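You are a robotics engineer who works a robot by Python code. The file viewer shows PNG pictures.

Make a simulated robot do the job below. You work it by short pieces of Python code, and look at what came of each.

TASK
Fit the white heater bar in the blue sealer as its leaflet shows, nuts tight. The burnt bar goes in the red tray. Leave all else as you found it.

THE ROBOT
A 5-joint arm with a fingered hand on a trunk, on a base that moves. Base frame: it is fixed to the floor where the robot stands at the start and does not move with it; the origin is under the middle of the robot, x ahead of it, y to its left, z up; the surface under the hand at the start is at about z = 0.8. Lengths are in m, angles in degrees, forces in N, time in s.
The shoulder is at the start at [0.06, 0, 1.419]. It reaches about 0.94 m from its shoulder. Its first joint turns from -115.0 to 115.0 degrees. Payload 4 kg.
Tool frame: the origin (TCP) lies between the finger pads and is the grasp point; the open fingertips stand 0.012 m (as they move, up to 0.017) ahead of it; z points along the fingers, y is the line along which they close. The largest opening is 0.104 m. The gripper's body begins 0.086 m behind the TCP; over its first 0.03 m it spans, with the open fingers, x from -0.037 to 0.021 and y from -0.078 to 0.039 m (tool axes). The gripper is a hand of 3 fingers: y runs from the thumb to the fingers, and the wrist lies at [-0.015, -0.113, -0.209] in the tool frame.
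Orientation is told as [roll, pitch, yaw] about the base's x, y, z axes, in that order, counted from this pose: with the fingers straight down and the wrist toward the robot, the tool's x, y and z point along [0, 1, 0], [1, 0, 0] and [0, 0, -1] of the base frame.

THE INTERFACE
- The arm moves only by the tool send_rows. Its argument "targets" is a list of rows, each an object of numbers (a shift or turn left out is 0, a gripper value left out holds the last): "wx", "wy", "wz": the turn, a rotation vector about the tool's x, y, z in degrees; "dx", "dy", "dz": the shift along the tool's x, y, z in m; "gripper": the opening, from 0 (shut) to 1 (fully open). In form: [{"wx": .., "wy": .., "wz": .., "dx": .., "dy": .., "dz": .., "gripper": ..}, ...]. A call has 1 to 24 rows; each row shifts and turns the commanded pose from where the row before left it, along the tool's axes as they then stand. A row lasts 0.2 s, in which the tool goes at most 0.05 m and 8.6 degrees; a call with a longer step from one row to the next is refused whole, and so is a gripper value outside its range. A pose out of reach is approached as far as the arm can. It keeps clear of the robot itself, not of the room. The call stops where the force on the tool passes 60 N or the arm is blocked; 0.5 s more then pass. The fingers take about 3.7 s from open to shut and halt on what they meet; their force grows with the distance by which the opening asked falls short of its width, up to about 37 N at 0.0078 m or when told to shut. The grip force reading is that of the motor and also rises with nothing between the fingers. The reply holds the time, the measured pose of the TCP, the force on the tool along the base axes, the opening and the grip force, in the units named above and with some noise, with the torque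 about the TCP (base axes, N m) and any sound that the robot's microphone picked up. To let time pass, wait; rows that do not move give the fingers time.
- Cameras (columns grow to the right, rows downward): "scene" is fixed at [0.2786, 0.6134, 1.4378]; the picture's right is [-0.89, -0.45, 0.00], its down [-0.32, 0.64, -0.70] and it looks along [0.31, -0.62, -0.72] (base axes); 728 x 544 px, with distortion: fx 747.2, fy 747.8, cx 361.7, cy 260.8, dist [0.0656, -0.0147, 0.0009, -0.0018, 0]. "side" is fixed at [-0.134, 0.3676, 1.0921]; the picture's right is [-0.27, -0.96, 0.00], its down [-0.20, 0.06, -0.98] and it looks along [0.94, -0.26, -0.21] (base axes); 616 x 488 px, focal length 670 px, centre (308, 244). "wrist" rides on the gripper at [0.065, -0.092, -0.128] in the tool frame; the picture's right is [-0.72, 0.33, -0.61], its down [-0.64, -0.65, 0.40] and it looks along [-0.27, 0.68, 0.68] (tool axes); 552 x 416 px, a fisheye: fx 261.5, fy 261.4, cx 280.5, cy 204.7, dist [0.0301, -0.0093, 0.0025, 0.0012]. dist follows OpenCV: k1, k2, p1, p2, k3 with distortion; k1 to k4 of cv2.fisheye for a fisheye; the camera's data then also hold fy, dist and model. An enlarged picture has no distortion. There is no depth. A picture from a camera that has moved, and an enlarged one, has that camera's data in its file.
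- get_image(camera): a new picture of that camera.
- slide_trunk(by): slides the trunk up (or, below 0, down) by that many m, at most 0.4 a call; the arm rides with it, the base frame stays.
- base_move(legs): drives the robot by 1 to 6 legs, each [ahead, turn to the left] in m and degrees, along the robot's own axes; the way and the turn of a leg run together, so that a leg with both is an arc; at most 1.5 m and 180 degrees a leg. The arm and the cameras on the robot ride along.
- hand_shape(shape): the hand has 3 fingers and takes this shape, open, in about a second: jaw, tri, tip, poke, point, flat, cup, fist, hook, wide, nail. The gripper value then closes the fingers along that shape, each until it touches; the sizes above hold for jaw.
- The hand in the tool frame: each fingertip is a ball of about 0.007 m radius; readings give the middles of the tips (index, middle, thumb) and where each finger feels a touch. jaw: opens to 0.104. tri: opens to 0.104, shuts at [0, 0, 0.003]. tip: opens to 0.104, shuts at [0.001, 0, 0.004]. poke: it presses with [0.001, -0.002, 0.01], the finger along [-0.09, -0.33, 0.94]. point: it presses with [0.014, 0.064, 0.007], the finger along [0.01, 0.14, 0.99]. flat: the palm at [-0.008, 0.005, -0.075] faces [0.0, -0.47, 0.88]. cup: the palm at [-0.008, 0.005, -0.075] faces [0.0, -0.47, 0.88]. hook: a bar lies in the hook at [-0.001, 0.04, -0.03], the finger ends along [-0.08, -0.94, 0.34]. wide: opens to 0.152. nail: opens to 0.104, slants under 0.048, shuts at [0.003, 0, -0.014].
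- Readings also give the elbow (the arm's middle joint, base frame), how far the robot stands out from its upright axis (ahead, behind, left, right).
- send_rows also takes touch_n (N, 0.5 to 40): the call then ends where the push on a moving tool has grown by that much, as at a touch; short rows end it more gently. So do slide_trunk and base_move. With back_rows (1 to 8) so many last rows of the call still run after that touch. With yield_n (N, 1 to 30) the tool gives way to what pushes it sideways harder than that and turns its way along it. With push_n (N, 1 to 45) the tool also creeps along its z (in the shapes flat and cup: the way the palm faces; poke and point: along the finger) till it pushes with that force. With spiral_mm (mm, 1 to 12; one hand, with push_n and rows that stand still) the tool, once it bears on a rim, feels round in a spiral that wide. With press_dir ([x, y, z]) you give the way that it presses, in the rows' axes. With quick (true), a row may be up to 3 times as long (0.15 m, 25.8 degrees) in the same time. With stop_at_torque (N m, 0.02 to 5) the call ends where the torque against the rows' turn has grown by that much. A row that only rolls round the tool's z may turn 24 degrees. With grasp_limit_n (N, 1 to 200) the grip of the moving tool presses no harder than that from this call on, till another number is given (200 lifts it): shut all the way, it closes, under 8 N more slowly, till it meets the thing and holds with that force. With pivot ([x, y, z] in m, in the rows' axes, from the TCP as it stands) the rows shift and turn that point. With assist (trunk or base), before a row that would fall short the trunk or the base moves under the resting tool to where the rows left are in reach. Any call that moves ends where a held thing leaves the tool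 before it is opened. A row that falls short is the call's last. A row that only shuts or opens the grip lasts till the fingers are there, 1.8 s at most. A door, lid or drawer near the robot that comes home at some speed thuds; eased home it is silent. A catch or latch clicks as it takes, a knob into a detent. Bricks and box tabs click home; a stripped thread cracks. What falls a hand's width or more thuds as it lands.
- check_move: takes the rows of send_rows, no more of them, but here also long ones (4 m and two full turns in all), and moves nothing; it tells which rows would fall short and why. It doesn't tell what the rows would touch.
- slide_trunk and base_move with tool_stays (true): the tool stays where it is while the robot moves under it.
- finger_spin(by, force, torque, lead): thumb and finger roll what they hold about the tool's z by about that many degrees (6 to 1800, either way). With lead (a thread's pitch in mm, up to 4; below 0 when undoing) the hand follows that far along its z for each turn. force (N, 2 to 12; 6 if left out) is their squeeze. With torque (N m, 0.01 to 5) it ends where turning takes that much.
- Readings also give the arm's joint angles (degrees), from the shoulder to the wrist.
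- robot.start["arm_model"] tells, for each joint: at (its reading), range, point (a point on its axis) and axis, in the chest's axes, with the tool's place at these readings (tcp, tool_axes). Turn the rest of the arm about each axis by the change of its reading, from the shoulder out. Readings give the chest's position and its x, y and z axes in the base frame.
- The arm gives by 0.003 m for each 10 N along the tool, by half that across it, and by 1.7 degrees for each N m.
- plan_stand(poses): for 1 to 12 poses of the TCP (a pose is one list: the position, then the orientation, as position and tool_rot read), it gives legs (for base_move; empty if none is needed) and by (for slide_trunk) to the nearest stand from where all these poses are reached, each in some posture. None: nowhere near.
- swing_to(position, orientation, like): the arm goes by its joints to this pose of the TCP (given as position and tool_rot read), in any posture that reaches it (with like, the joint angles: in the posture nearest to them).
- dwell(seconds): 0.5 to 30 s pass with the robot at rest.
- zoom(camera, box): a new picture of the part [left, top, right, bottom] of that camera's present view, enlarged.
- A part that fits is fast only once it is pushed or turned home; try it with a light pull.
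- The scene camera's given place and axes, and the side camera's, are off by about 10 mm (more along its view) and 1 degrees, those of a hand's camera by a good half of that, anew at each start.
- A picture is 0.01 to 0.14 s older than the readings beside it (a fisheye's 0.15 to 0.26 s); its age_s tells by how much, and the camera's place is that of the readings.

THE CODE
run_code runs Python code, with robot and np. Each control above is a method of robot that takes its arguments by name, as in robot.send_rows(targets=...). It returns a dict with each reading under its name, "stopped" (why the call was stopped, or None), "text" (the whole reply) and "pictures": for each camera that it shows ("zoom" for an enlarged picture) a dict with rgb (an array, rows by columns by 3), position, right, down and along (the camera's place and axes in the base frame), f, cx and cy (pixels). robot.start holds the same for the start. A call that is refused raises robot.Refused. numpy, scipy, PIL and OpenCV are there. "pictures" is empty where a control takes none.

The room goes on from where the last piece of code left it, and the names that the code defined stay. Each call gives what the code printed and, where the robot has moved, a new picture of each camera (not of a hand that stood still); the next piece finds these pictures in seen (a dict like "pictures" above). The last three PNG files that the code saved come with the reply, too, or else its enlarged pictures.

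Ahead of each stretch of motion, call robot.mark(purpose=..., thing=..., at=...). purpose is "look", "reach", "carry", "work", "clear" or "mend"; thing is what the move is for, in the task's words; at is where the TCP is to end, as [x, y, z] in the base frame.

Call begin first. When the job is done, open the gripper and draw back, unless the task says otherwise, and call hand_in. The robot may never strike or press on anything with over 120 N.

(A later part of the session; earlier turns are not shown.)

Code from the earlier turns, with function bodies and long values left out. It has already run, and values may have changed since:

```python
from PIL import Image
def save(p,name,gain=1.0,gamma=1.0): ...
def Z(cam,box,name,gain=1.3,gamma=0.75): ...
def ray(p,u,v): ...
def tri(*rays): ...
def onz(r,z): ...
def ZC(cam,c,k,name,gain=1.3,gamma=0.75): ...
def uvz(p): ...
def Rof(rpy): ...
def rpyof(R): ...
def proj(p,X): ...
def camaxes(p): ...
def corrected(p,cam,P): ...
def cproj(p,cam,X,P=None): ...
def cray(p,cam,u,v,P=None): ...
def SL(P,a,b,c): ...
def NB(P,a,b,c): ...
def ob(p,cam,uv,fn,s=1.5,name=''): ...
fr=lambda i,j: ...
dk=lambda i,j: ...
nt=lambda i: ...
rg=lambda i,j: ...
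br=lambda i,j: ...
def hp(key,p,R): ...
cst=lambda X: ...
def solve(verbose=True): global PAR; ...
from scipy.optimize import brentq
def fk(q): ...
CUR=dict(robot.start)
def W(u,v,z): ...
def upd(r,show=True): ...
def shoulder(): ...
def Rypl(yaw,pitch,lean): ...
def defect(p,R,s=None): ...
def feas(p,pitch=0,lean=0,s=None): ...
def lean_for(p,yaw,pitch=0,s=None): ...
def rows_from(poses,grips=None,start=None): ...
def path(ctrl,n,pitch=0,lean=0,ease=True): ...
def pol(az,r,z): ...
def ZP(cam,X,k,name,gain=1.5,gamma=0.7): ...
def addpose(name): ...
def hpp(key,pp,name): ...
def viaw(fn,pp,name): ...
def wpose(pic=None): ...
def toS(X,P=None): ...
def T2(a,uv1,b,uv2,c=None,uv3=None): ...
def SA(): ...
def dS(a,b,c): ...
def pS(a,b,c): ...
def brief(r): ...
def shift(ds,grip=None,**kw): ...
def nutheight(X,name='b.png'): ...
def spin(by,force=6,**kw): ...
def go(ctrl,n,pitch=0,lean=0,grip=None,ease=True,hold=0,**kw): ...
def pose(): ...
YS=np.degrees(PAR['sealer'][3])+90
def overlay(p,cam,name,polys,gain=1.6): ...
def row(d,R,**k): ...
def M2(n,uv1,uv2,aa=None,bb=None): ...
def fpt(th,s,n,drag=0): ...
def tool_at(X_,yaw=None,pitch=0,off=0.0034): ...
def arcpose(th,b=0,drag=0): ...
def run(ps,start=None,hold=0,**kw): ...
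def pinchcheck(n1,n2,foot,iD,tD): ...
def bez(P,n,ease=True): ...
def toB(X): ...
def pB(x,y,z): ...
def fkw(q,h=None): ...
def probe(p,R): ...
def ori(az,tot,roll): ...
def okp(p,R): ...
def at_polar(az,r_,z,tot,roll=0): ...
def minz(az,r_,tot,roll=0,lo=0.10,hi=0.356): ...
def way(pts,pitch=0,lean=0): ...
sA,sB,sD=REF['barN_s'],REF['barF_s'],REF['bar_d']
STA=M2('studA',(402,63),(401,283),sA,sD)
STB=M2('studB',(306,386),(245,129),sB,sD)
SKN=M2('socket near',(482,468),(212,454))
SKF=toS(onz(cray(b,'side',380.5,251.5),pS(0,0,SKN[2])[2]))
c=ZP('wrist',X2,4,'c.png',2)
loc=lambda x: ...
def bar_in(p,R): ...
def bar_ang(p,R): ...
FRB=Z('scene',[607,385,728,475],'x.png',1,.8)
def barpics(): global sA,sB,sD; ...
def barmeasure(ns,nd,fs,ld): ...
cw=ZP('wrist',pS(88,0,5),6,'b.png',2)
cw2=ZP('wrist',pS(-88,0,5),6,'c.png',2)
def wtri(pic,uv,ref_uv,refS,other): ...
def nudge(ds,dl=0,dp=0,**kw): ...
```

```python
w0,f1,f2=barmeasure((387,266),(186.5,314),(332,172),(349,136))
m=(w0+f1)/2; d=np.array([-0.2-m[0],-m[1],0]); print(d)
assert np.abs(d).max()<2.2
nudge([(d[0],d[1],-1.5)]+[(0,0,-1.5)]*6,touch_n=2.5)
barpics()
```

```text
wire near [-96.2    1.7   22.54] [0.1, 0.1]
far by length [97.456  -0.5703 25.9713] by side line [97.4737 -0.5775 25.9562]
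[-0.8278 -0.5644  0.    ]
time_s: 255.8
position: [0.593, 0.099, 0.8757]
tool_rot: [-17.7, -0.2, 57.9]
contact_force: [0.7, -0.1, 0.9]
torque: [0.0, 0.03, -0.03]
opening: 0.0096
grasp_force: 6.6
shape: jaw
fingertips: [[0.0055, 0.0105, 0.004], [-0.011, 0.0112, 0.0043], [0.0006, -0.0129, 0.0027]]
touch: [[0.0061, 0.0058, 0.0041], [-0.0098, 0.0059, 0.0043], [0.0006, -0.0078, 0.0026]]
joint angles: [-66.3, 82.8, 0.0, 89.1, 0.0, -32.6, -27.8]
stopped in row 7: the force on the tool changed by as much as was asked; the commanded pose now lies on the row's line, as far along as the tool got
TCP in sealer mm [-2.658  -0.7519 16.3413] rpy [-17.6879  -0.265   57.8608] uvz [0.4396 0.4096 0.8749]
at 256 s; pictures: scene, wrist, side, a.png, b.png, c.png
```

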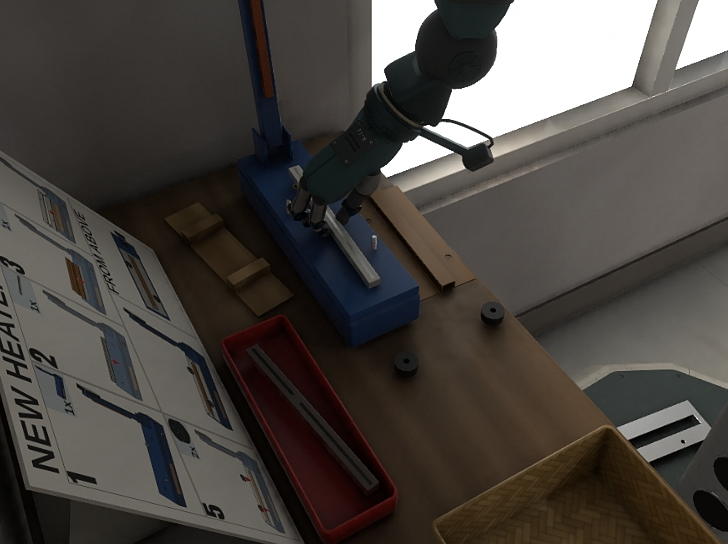

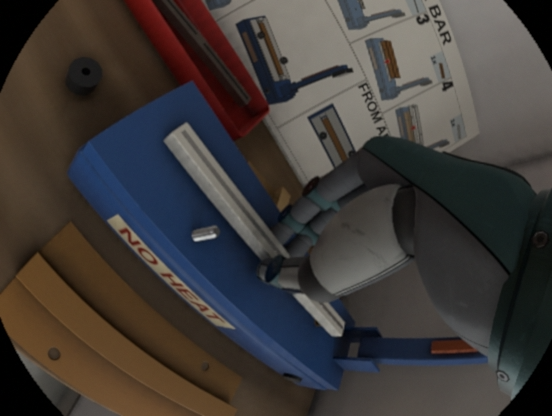

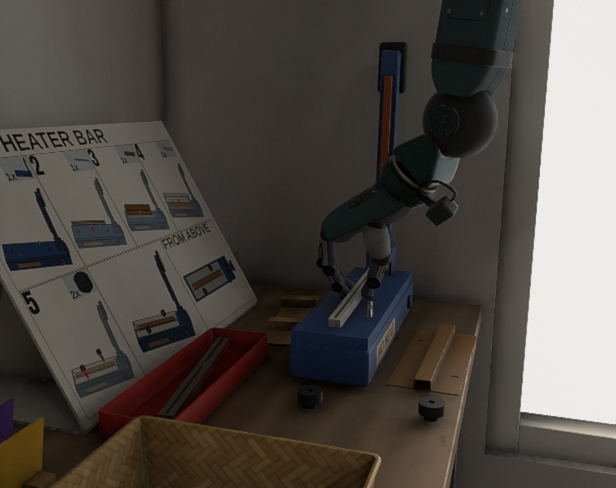

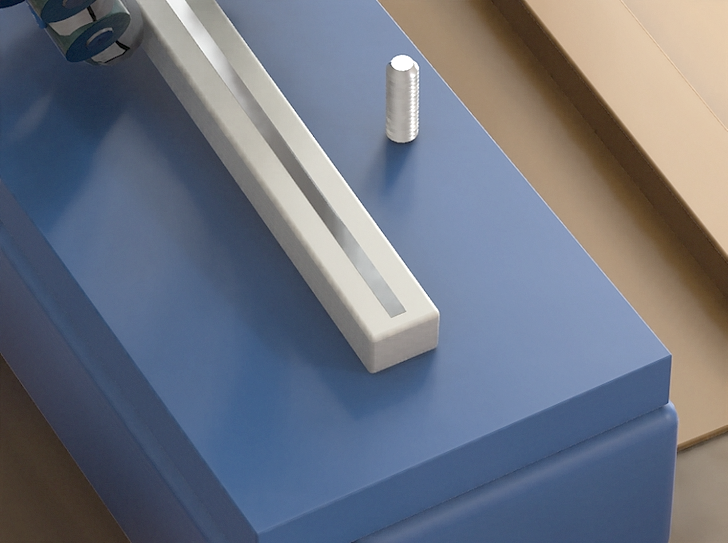

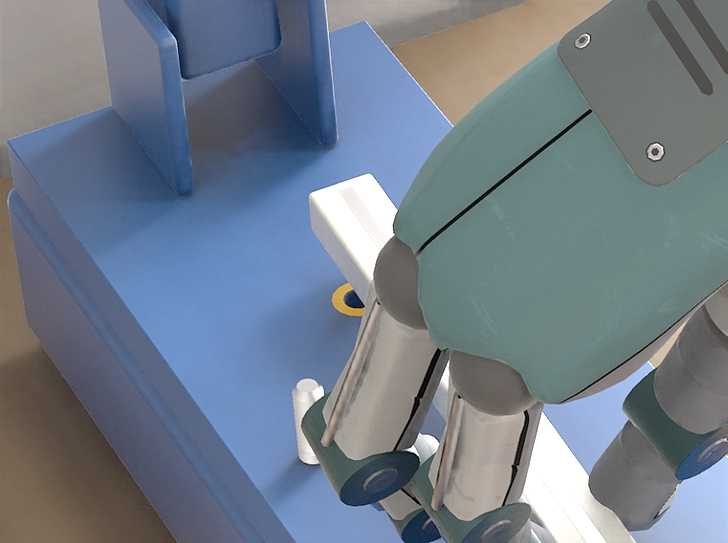

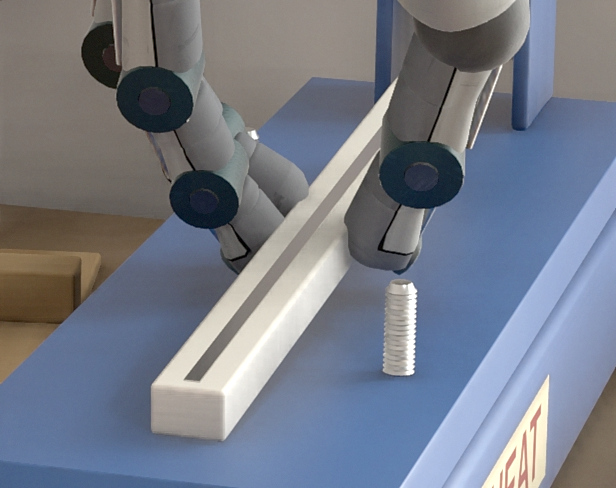

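```python
w0,f1,f2=barmeasure((398,315),(192,380),(346,190),(366,155))
cw=ZP('wrist',pS(88,0,5),6,'b.png',2)
```

```text
wire near [-97.49   0.19  10.59] [0.2, 0.2]
far by length [95.8677 -2.5443 21.7274] by side line [95.4565 -2.3764 22.0811]
at 256 s; pictures: b.png
```

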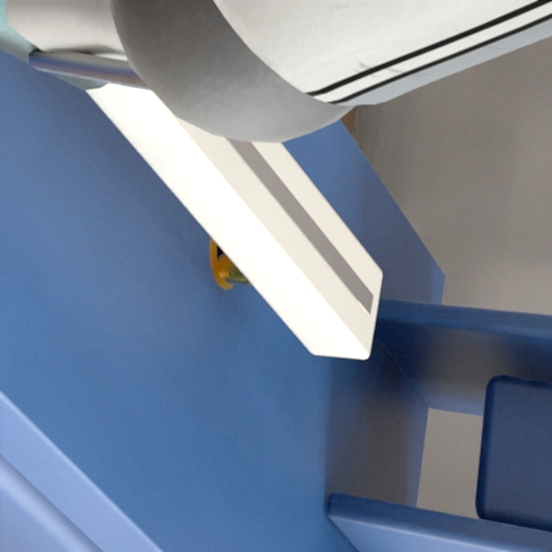

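```python
robot.mark(purpose='work',thing='white heater bar',at=pS(-2.5,0.8,15).tolist())
shift([dS(0,0.9,-0.3),dS(0,0.9,-0.4)])
barpics(); cw=ZP('wrist',pS(88,0,5),6,'a.png',2)
```

```text
time_s: 256.5
position: [0.5934, 0.0991, 0.8736]
tool_rot: [-17.7, -0.2, 57.9]
contact_force: [-0.2, 0.1, -0.6]
torque: [0.02, 0.01, 0.01]
opening: 0.0096
grasp_force: 6.8
shape: jaw
fingertips: [[0.0055, 0.0105, 0.004], [-0.011, 0.0112, 0.0043], [0.0006, -0.0129, 0.0027]]
touch: [[0.0065, 0.006, 0.0037], [-0.0108, 0.0052, 0.0039], [0.0006, -0.0084, 0.0038]]
joint angles: [-66.3, 82.9, 0.0, 88.8, 0.0, -32.4, -27.8]
TCP in sealer mm [-2.7692  0.7068 16.1804] rpy [-17.6869  -0.2224  57.8606] uvz [0.4395 0.4111 0.8748]
at 256 s; pictures: scene, wrist, side, b.png, c.png, a.png
```

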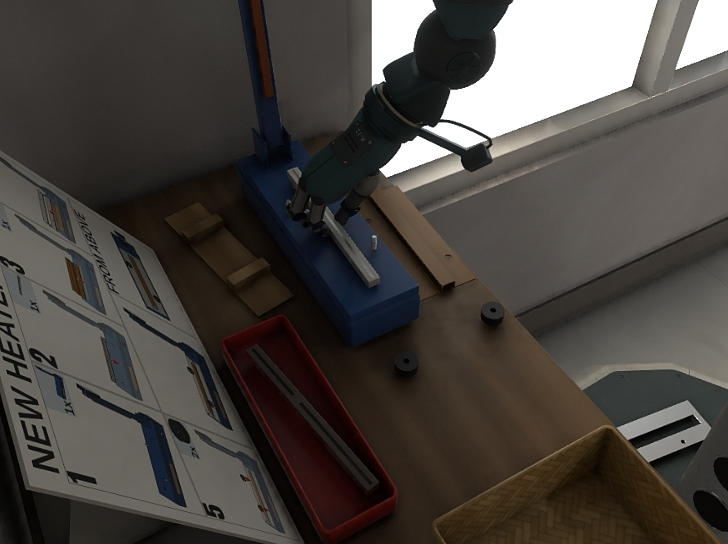

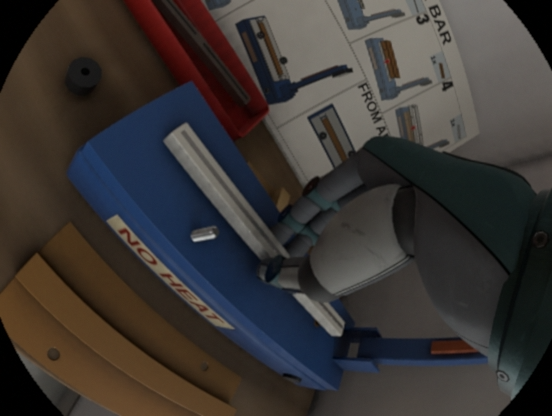

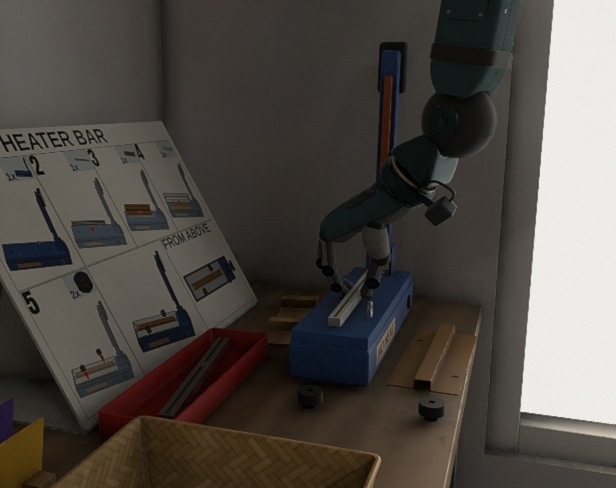

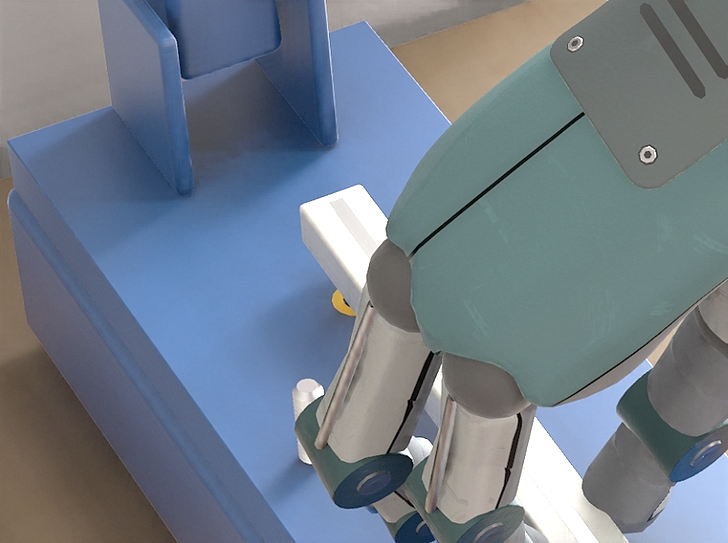

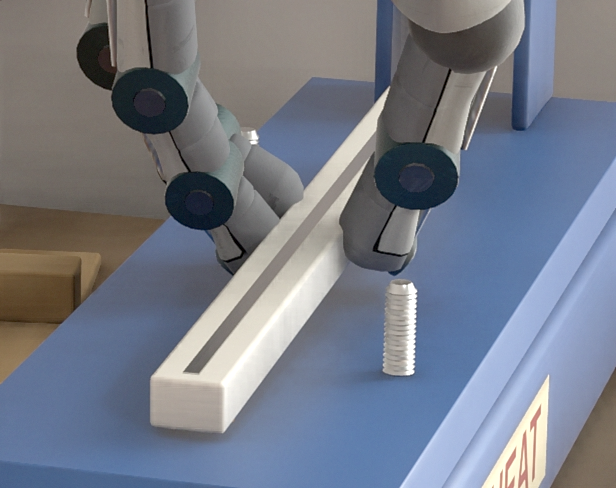

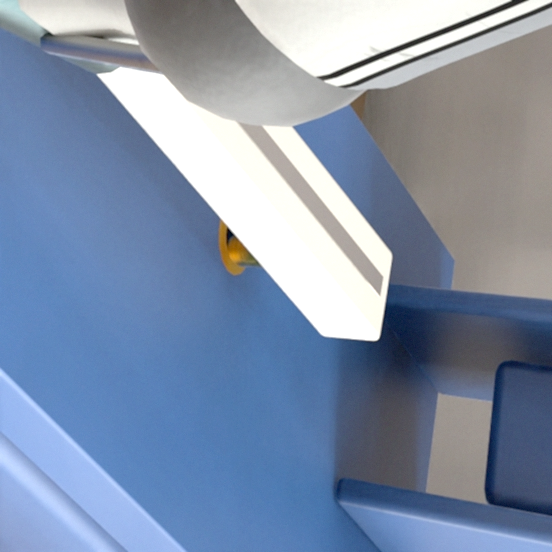

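```python
shift([dS(0,0.2,-1.2),dS(0,0,-1.2),dS(0,0,-1.2)],touch_n=3)
brief(robot.send_rows(targets=[{'gripper':0.21}]))
barpics()
```

```text
time_s: 257.9
position: [0.5945, 0.1, 0.8714]
tool_rot: [-17.6, -0.3, 57.9]
contact_force: [0.1, -0.3, 0.2]
torque: [0.02, 0.02, 0.0]
opening: 0.0096
grasp_force: 7.2
shape: jaw
fingertips: [[0.0055, 0.0105, 0.004], [-0.011, 0.0112, 0.0043], [0.0009, -0.0135, 0.0035]]
touch: [[0.0068, 0.0073, 0.0068], [-0.0101, 0.0063, 0.0044], [0.001, -0.0075, 0.0027]]
joint angles: [-66.4, 83.3, 0.0, 88.3, 0.0, -32.2, -27.7]
stopped in row 3: the force on the tool changed by as much as was asked; the commanded pose now lies on the row's line, as far along as the tool got
TCP in sealer mm [-2.3055  1.1412 13.2473] rpy [-17.6317  -0.2298  57.8524] uvz [0.44   0.4115 0.8718]
time_s: 259.1
position: [0.5947, 0.1003, 0.8712]
tool_rot: [-17.6, -0.3, 57.9]
contact_force: [0.4, -0.8, 0.8]
mean force: [-0.22, -0.35, 0.49]
torque: [-0.01, -0.01, -0.01]
opening: 0.0218
grasp_force: 0.0
shape: jaw
fingertips: [[0.0068, 0.0193, 0.0039], [-0.0109, 0.0163, 0.0035], [0.0005, -0.0191, 0.0032]]
touch: [[0.0104, 0.0201, 0.0124], -, -]
joint angles: [-66.4, 83.3, 0.0, 88.2, 0.0, -32.2, -27.7]
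TCP in sealer mm [-2.1972  1.7779 13.2257] rpy [-17.6473  -0.2608  57.8601] uvz [0.4401 0.4122 0.8718]
at 259 s; pictures: scene, wrist, side, a.png, b.png, c.png
```

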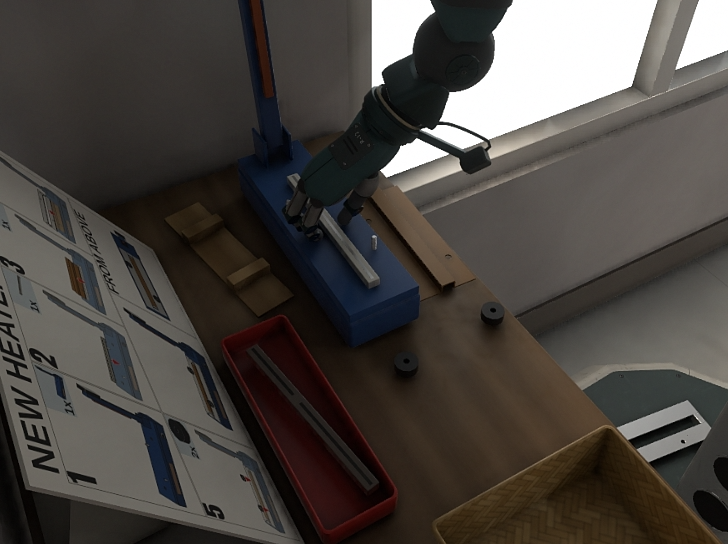

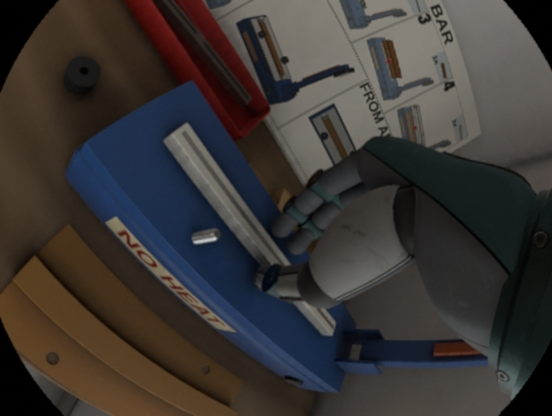

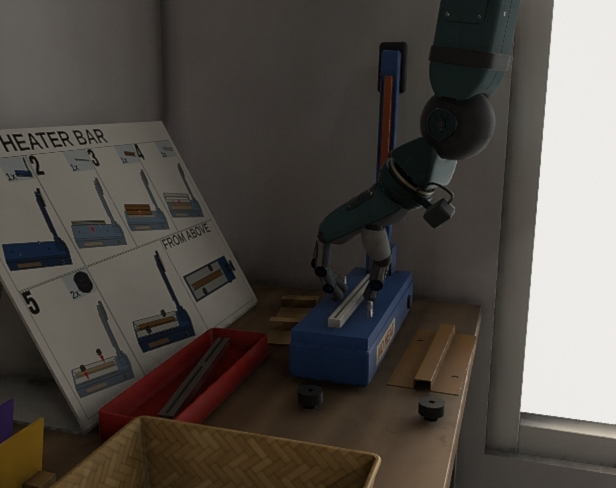

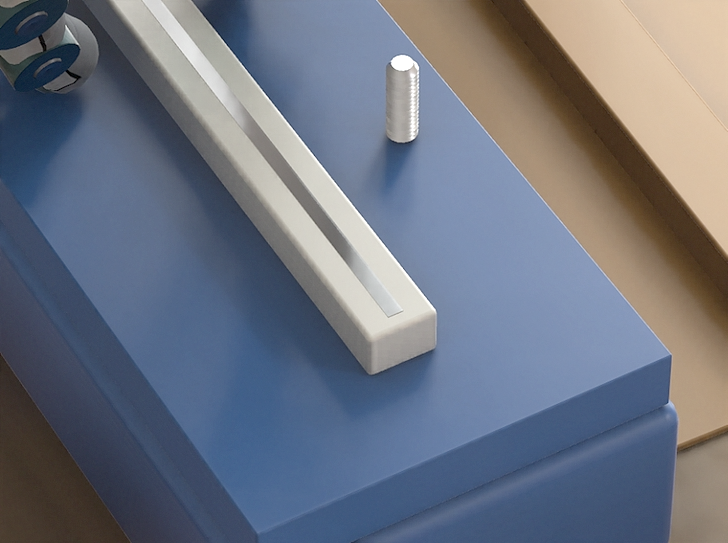

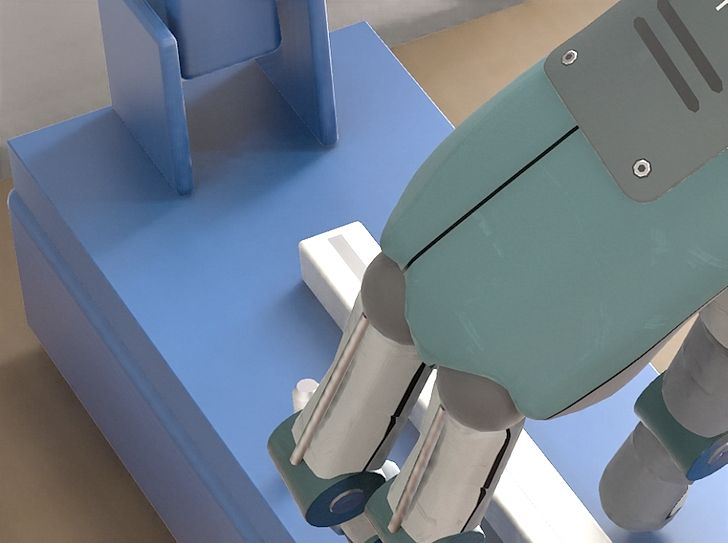

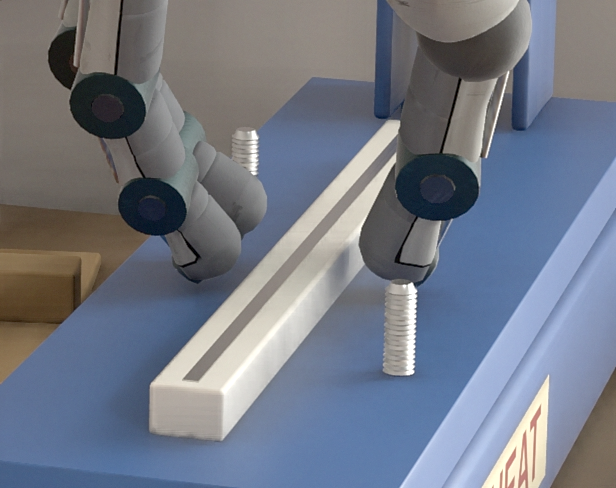

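```python
w0,f1,f2=barmeasure((395,313),(190.5,380),(335,237),(385,153))
robot.mark(purpose='clear',thing='white heater bar',at=pS(-20,-10,50).tolist())
# hand goes to where the drive will bring it over the cover
fw=np.array(CUR['chest axes'][0]); D=0.160
tC=pS(-9,-100.5,-44.3); q=tC+[0,0,0.085]-fw*D
robot.mark(purpose='reach',thing='brown cover',at=tC.tolist())
ctrl=[pS(-5,1,60),pS(-40,-20,60),q]
print([toS(x).round(0) for x,_ in path(ctrl,10)])
go(ctrl,10,lean=-3.9,grip=0.27)
upd(robot.base_move(legs=[[D,0]]),False); print(uvz(shoulder()),CUR['robot x, y, heading'],CUR['stopped'],toS(pose()[0]))
a=ZP('scene',tC,3,'a.png',1.6); b=ZP('side',tC,4,'b.png',2); save(FRB,'c.png',1,.8)
```

```text
wire near [-96.87   0.51  10.47] [0.0, 0.0]
far by length [96.8326  0.3975 10.1862] by side line [95.7367  0.8395 11.1469]
[array([-4.,  1., 25.]), array([-12.,  -4.,  41.]), array([-30., -15.,  50.]), array([-53., -30.,  53.]), array([-77., -47.,  52.]), array([-102.,  -63.,   50.]), array([-124.,  -78.,   47.]), array([-144.,  -92.,   44.]), array([-159., -102.,   42.]), array([-169., -109.,   41.])]
time_s: 261.6
position: [0.393, 0.0984, 0.9007]
tool_rot: [-3.9, 0.2, 55.9]
contact_force: [0.6, 0.3, -0.7]
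torque: [-0.01, -0.01, 0.03]
opening: 0.0255
grasp_force: 0.0
shape: jaw
fingertips: [[0.0058, 0.021, 0.0042], [-0.0112, 0.021, 0.0046], [0.0, -0.0219, 0.0031]]
joint angles: [-81.0, 76.1, 0.0, 116.8, 0.0, -49.9, -6.7]
TCP in sealer mm [-169.3077 -110.3493   41.2462] rpy [-3.995   0.2083 55.9776] uvz [0.2732 0.2997 0.8998]
[ 0.4062 -0.0965  1.417 ] [0.2315, -0.2795, -30.2] None [  -6.3478 -100.7828   40.9244]
at 264 s; pictures: scene, wrist, side, a.png, b.png, c.png
```

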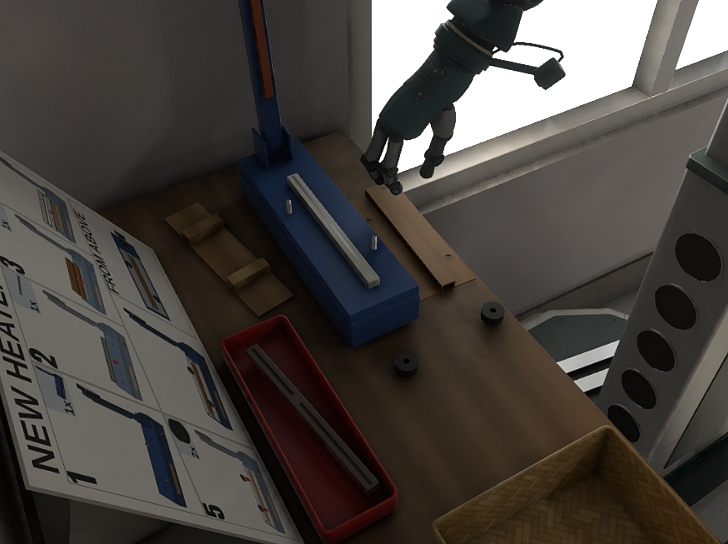

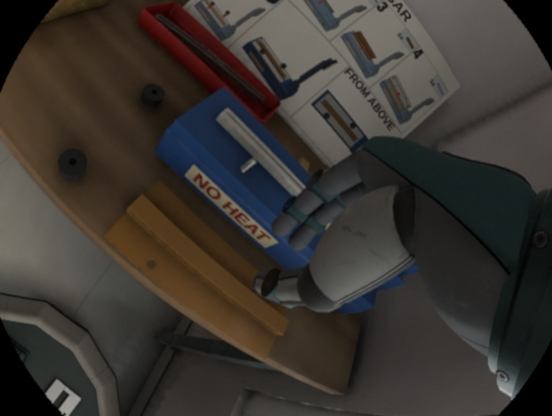

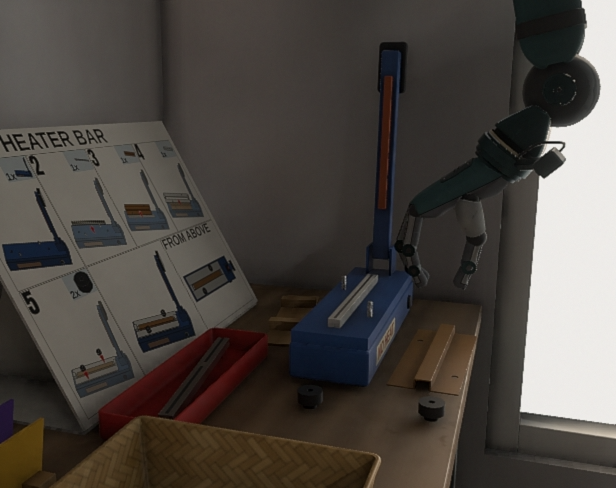

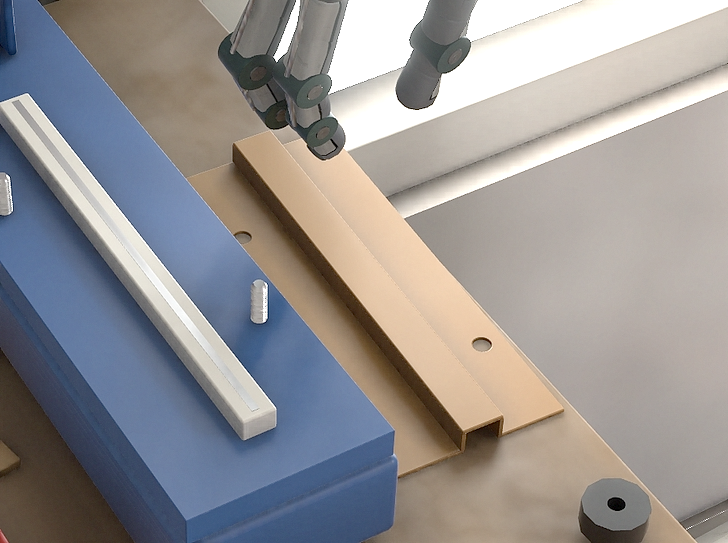

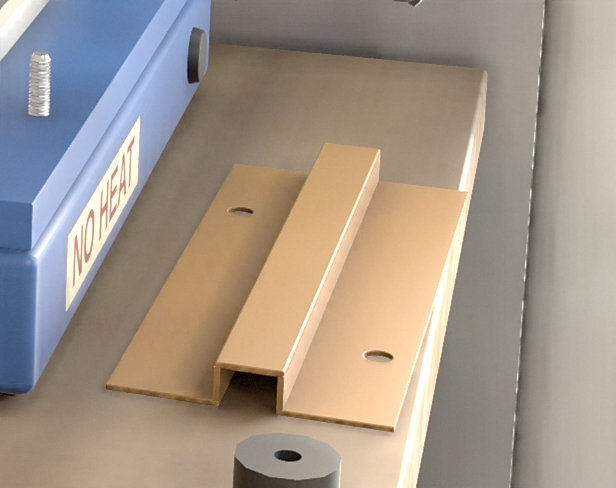

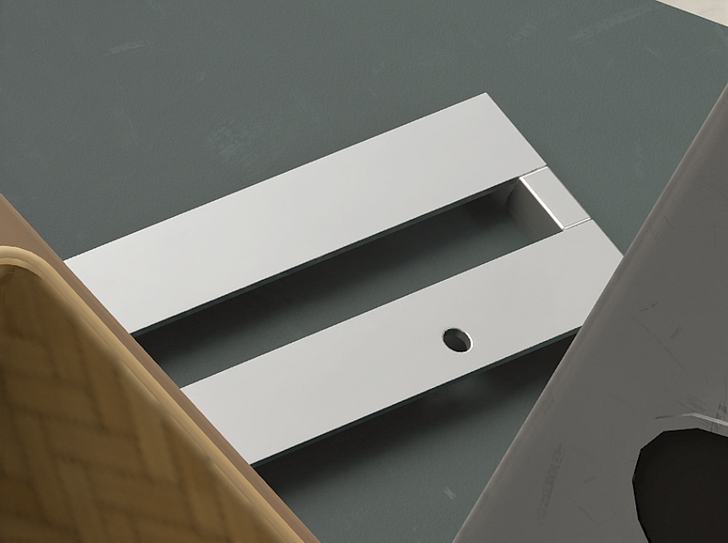

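```python
hA=M2('A',(482,344.5),(378,355.5)); hB=M2('B',(242,237),(240,210)); m=(hA+hB)/2
ref=np.degrees(np.arctan2(*(STB-STA)[1::-1])); yc=np.degrees(np.arctan2(*(hB-hA)[1::-1]))-ref; print(m,yc,np.linalg.norm(hB-hA),np.linalg.norm(STB-STA))
r0=M2('rg near+',(463,432),(214,363)); r1=M2('rg far+',(232,142),(324,143)); print(np.degrees(np.arctan2(*(r1-r0)[1::-1])))
tC=pS(m[0]-1.5,m[1],-40.5); LC=lean_for(tC,YS+yc)
go([tC+[0,0,0.05],tC],7,lean=LC)
X2=tC
a=ZP('scene',X2,6,'a.png',1.6); b=ZP('side',X2,6,'b.png',2); Z('scene',[510,280,690,450],'c.png',1.3,.7);
```

```text
A [ -57.84 -125.84  -56.  ] [0.0, 0.0]
B [ 44.04 -73.67 -55.71] [0.1, 0.1]
[ -6.8977 -99.7548 -55.8555] -2.2734290653644997 114.45764581667277 114.35931271590938
rg near+ [-101.16  -87.24  -45.53] [0.2, 0.2]
rg far+ [ 89.14 -94.3  -45.87] [0.1, 0.1]
-2.1229091090218497
time_s: 265.3
position: [0.532, 0.0196, 0.8173]
tool_rot: [-2.4, 0.0, 54.1]
contact_force: [0.6, 0.6, 0.0]
torque: [0.01, 0.03, 0.02]
opening: 0.0255
grasp_force: 0.1
shape: jaw
fingertips: [[0.0058, 0.021, 0.0042], [-0.0112, 0.021, 0.0046], [0.0, -0.0219, 0.0031]]
joint angles: [-81.1, 89.8, 0.0, 103.2, 0.0, -50.0, -4.1]
TCP in sealer mm [ -7.9087 -99.9564 -40.5654] rpy [-2.473   0.0478 54.1306] uvz [0.4346 0.3104 0.818 ]
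at 265 s; pictures: scene, wrist, side, a.png, b.png, c.png
```

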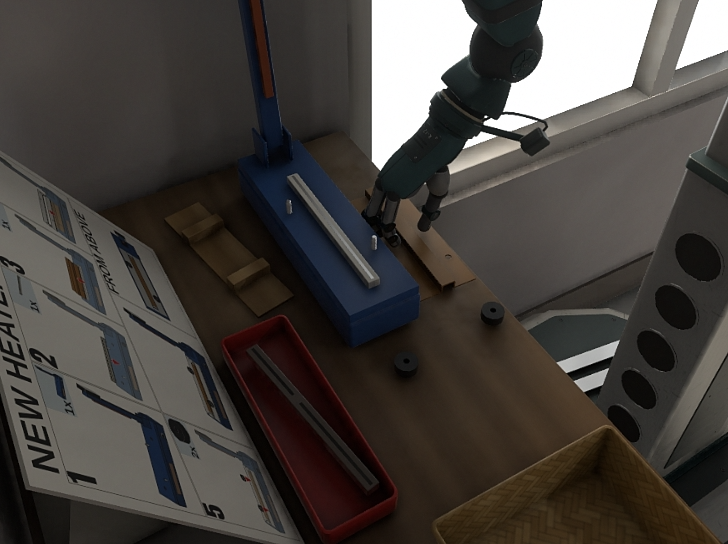

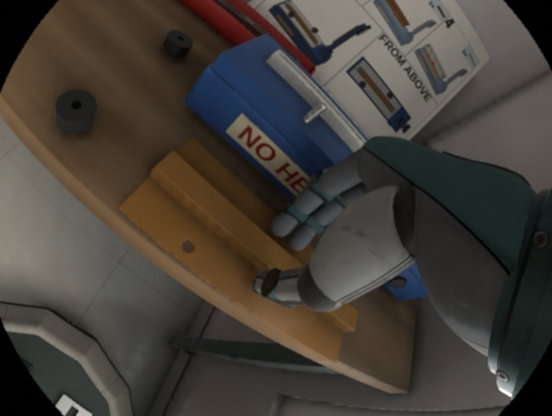

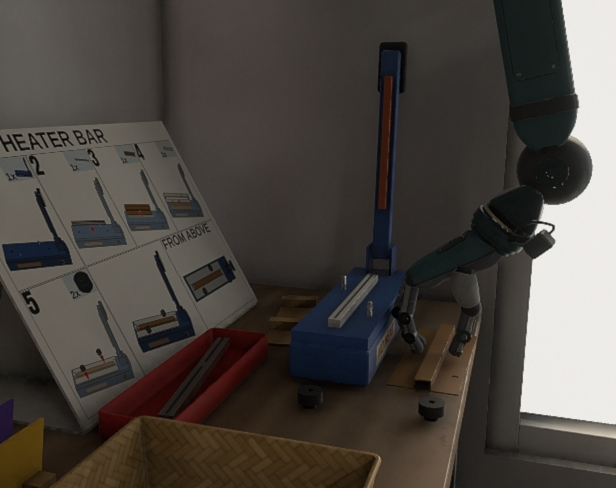

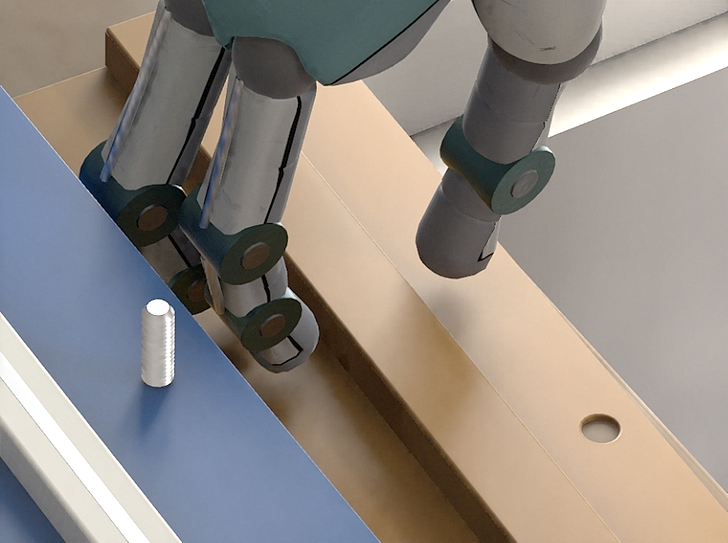

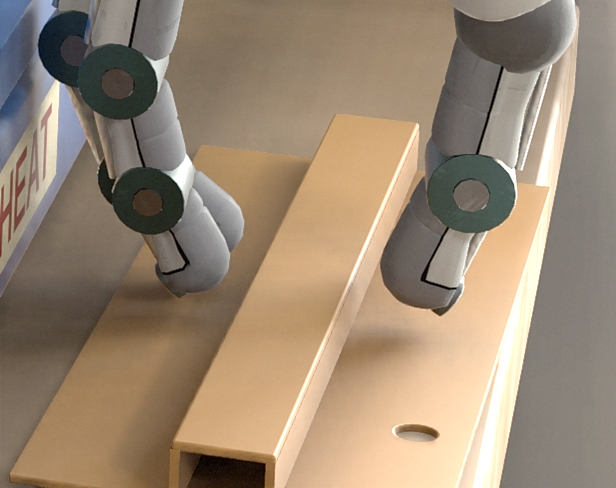

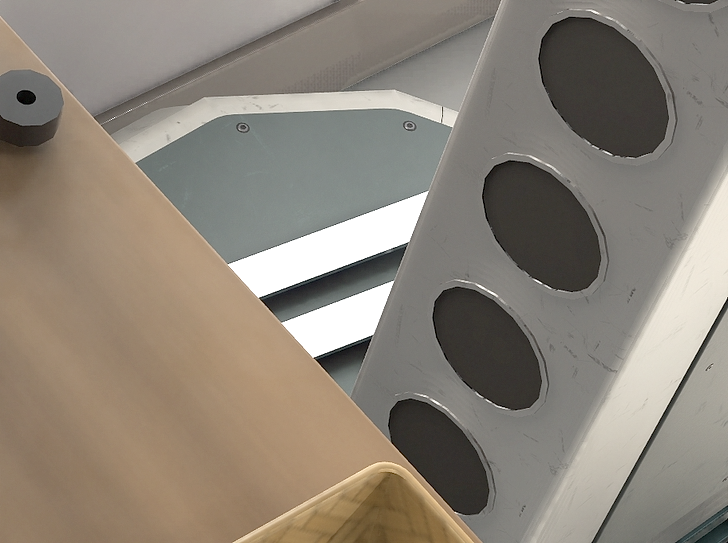

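```python
ii=M2('index',(284,330),(193,257)); tt=M2('thumb',(454,238),(420,269))
d=(0,m[1]-0.2-((ii[1]-6.3)+(tt[1]+7.0))/2,-47.9-tt[2]); print(d)
nudge([d],dl=-2.2)
brief(robot.send_rows(targets=[{'gripper':0.0},{}],grasp_limit_n=6))
robot.mark(purpose='carry',thing='brown cover',at=pS(-1.5,0,14).tolist())
pts=[(-8,-100,-40),(-8,-100.5,-29),(-8,-100.5,-12),(-8,-100,8),(-7,-97,27),(-6,-86,40),(-5,-68,46),(-4,-46,47),(-3,-25,46),(-2,-9,44),(-1.5,0,42)]
l0=rpyof(pose()[1])[0]
run(way([pS(*x) for x in pts],0,l0-0.8))
def covpics():
    global a,b,c
    a=ZP('scene',pS(0,0,20),4,'a.png',1.6); b=ZP('side',pS(0,0,20),5.5,'b.png',1.8); c=ZP('wrist',pS(-50,-25,20),5,'c.png',2)
covpics()
```

```text
index [-12.79 -78.31 -43.94] [0.4, 0.4]
thumb [  -8.   -121.68  -42.8 ] [0.5, 0.5]
(0, np.float64(-0.3092367135889873), np.float64(-5.0970123389723625))
time_s: 265.9
position: [0.5328, 0.0186, 0.8144]
tool_rot: [-4.8, -0.3, 57.6]
contact_force: [-0.1, -0.3, 3.0]
torque: [0.1, -0.02, 0.0]
opening: 0.0256
grasp_force: 0.0
shape: jaw
fingertips: [[0.0058, 0.021, 0.0042], [-0.0112, 0.021, 0.0046], [0.0, -0.0219, 0.0031]]
touch: [[0.0098, 0.0218, 0.0123], -, -]
joint angles: [-81.5, 90.6, 0.0, 102.5, 0.0, -50.5, -7.9]
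TCP in sealer mm [  -8.1311 -100.6487  -44.5705] rpy [-4.8095 -0.208  57.5852] uvz [0.4344 0.3097 0.814 ]
time_s: 267.2
position: [0.5325, 0.0196, 0.8144]
tool_rot: [-4.8, -0.3, 57.6]
contact_force: [-0.4, 0.0, 2.7]
mean force: [0.04, 0.03, 3.41]
torque: [0.04, 0.0, 0.02]
opening: 0.0129
grasp_force: 5.9
shape: jaw
fingertips: [[0.0065, 0.0129, 0.0048], [-0.0108, 0.0123, 0.0042], [-0.0011, -0.0175, 0.0033]]
touch: [[0.0075, 0.0103, 0.0081], [-0.0113, 0.0072, 0.0042], [-0.0007, -0.0113, 0.0026]]
joint angles: [-81.5, 90.6, 0.0, 102.6, 0.0, -50.6, -7.8]
TCP in sealer mm [  -8.5517 -100.806   -44.6411] rpy [-4.7749 -0.2136 57.5635] uvz [0.4339 0.3096 0.814 ]
time_s: 269.8
position: [0.5962, 0.0991, 0.899]
tool_rot: [-5.5, 0.5, 58.8]
contact_force: [-0.1, -0.1, -0.7]
torque: [-0.02, 0.03, 0.0]
opening: 0.013
grasp_force: 5.9
shape: jaw
fingertips: [[0.0065, 0.0129, 0.0048], [-0.0108, 0.0123, 0.0042], [0.0001, -0.0172, 0.0025]]
touch: [[0.0059, 0.0076, 0.0059], [-0.0108, 0.0074, 0.004], [-0.0008, -0.011, 0.0033]]
joint angles: [-81.7, 76.7, 0.0, 99.5, 0.0, -33.1, -9.2]
TCP in sealer mm [ 0.166   1.2702 40.4315] rpy [-5.5115  0.4976 58.8677] uvz [0.4425 0.4117 0.899 ]
at 270 s; pictures: scene, wrist, side, a.png, b.png, c.png
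```

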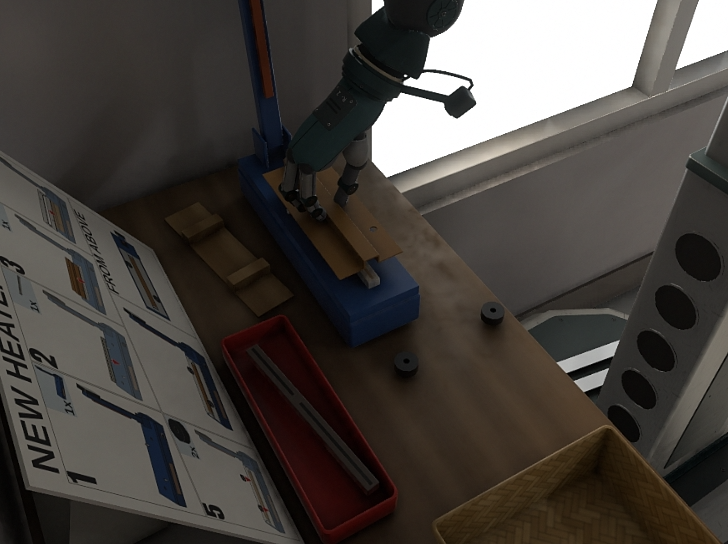

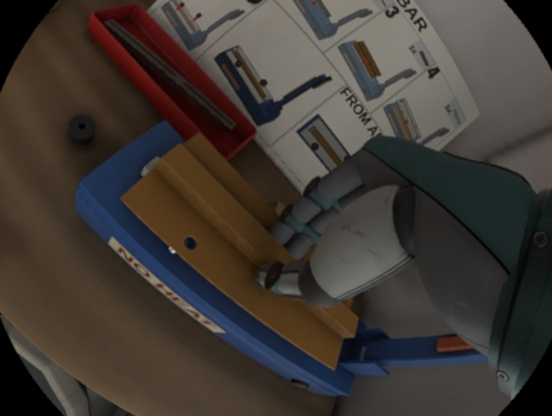

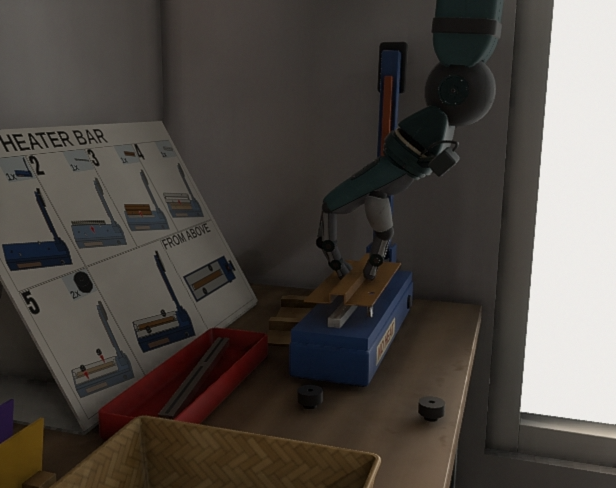

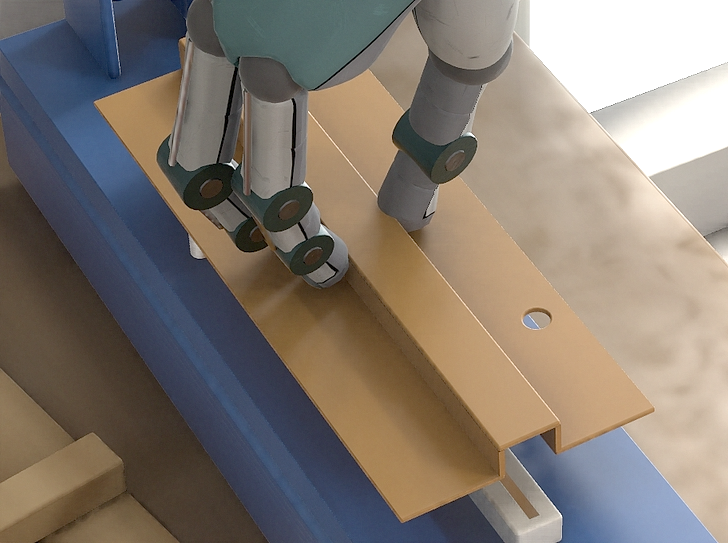

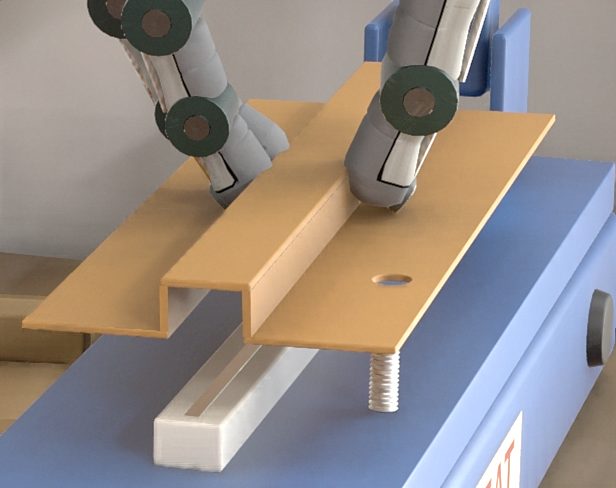

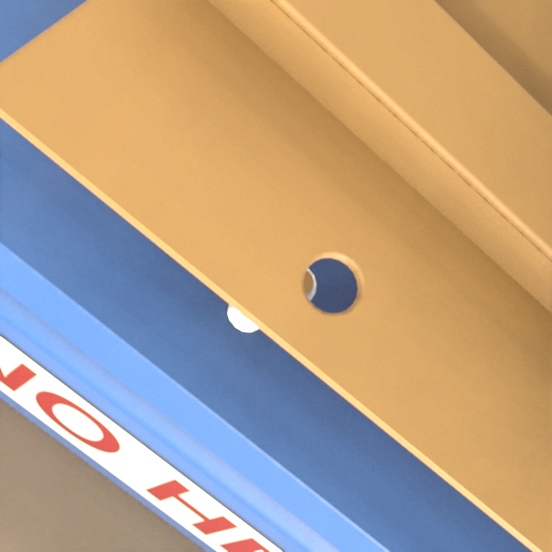

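```python
hA=M2('holeA',(537,318),(392,279))
c1=M2('near+b',(402,520),(22,323))
c2=M2('near-b',(654,409),(397,348))
c3=M2('far+b',(94,102),(252,99))
r1=M2('r1',(503,447),(160,281))
r2=M2('r2',(560,423),(250,286))
```

```text
holeA [-47.61 -28.55  27.6 ] [0.1, 0.1]
near+b [-92.65  36.82  24.67] [0.0, 0.0]
near-b [-91.85 -38.79  26.67] [0.3, 0.3]
far+b [96.79 37.92 27.55] [0.2, 0.2]
r1 [-93.44   7.88  36.64] [0.5, 0.5]
r2 [-92.68  -9.63  36.66] [0.1, 0.1]
at 270 s; pictures: none, as the robot has not moved
```

```python
robot.mark(purpose="carry", thing="brown cover", at=[float(x) for x in pS(-2.1,1.9,13.8)])
nudge([(-1.2,0.3,-2),(-1.15,0.25,-2.5)])
covpics()
```

```text
time_s: 270.7
position: [0.5949, 0.1015, 0.8954]
tool_rot: [-5.6, 0.4, 59.2]
contact_force: [-0.9, 0.9, -0.7]
torque: [-0.02, -0.01, 0.03]
opening: 0.013
grasp_force: 6.1
shape: jaw
fingertips: [[0.0065, 0.0129, 0.0048], [-0.0108, 0.0123, 0.0042], [0.0001, -0.0172, 0.0025]]
touch: [[0.0054, 0.0079, 0.0053], [-0.0114, 0.0074, 0.0043], [-0.0014, -0.0104, 0.0028]]
joint angles: [-82.0, 77.4, 0.0, 99.0, 0.0, -33.5, -9.3]
TCP in sealer mm [-2.3807  2.2502 36.004 ] rpy [-5.591   0.3083 59.2154] uvz [0.4399 0.4126 0.8946]
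at 271 s; pictures: scene, wrist, side, a.png, b.png, c.png
```

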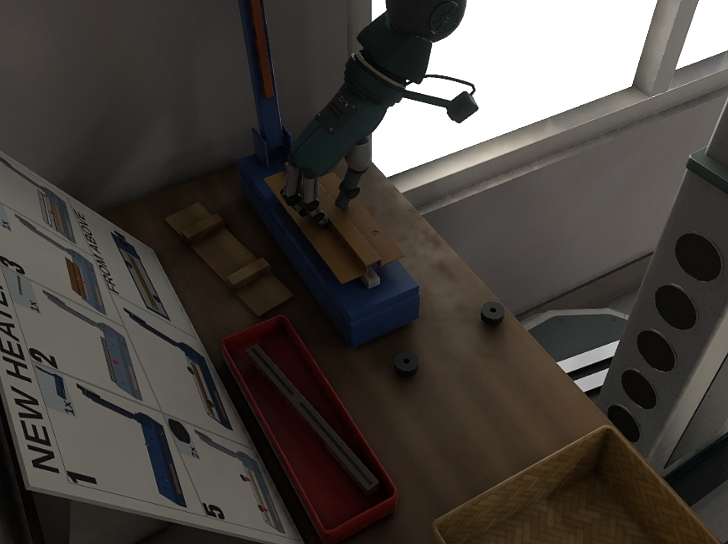

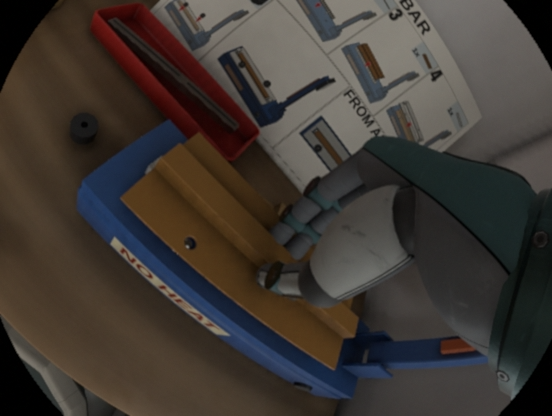

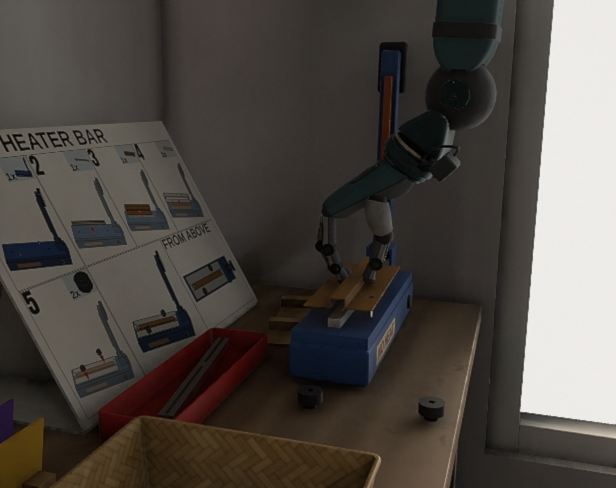

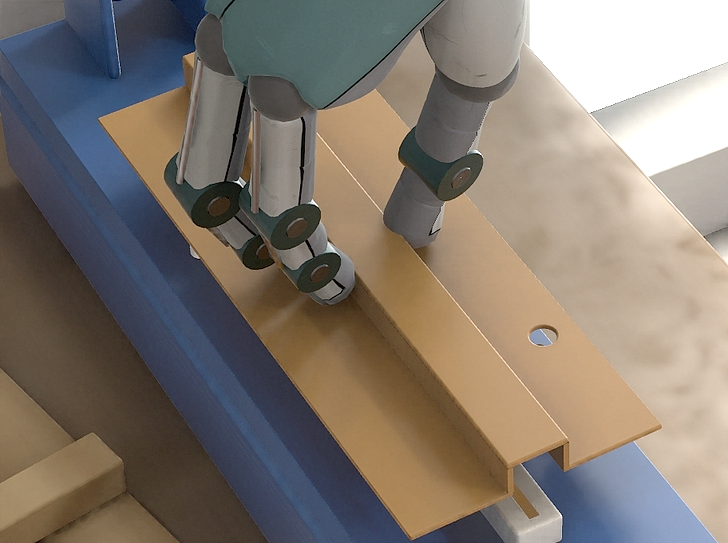

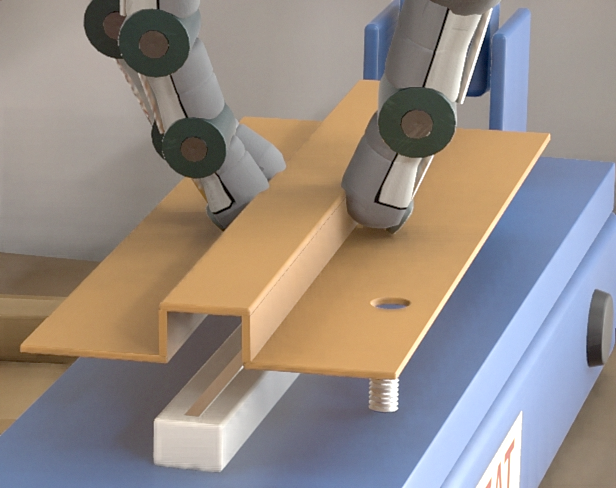

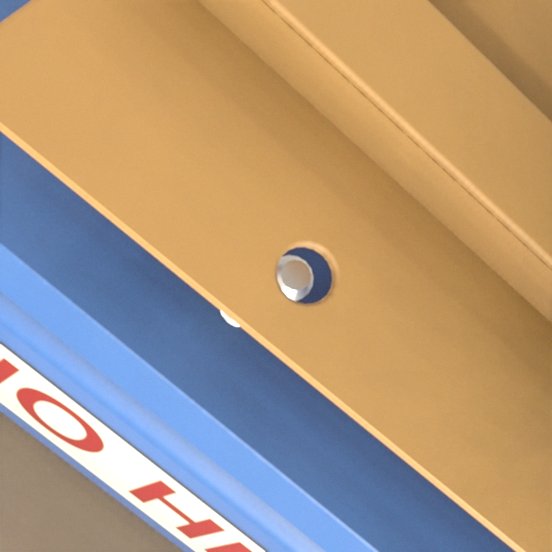

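```python
hA=M2('holeA',(543,335),(390,303))
c1=M2('near+b',(411,536),(21,347))
c2=M2('near-b',(661,425),(395,373))
c3=M2('far+b',(98,118),(243,118))
```

```text
holeA [-50.31 -28.86  23.29] [0.1, 0.1]
near+b [-95.54  35.96  20.72] [0.2, 0.2]
near-b [-94.67 -39.27  22.66] [0.1, 0.1]
far+b [93.3  38.85 23.8 ] [0.3, 0.3]
at 271 s; pictures: none, as the robot has not moved
```

```python
nudge([(0.6,0.2,-2),(0,0,-2),(0,0,-2),(0,0,-2),(0,0,-3),(0,0,-4),(0,0,-3),(0,0,-2),(0,0,-1.5),(0,0,-1),(0,0,-0.7)],dl=0.45,touch_n=3)
covpics()
```

```text
time_s: 272.6
position: [0.5952, 0.1018, 0.8818]
tool_rot: [-5.2, 0.1, 58.5]
contact_force: [0.5, 0.1, 0.1]
torque: [0.0, 0.0, 0.02]
opening: 0.0135
grasp_force: 6.1
shape: jaw
fingertips: [[0.0065, 0.0129, 0.0048], [-0.0108, 0.0123, 0.0042], [-0.0015, -0.0175, 0.0032]]
touch: [[0.0055, 0.0088, 0.0037], [-0.0115, 0.0076, 0.0047], [-0.0004, -0.0122, 0.0035]]
joint angles: [-82.0, 79.4, 0.0, 97.3, 0.0, -34.0, -8.6]
stopped in row 7: the force on the tool changed by as much as was asked; the commanded pose now lies on the row's line, as far along as the tool got
TCP in sealer mm [-2.4432  2.1954 23.3924] rpy [-5.2305  0.0647 58.6039] uvz [0.4399 0.4126 0.882 ]
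at 273 s; pictures: scene, wrist, side, a.png, b.png, c.png
```

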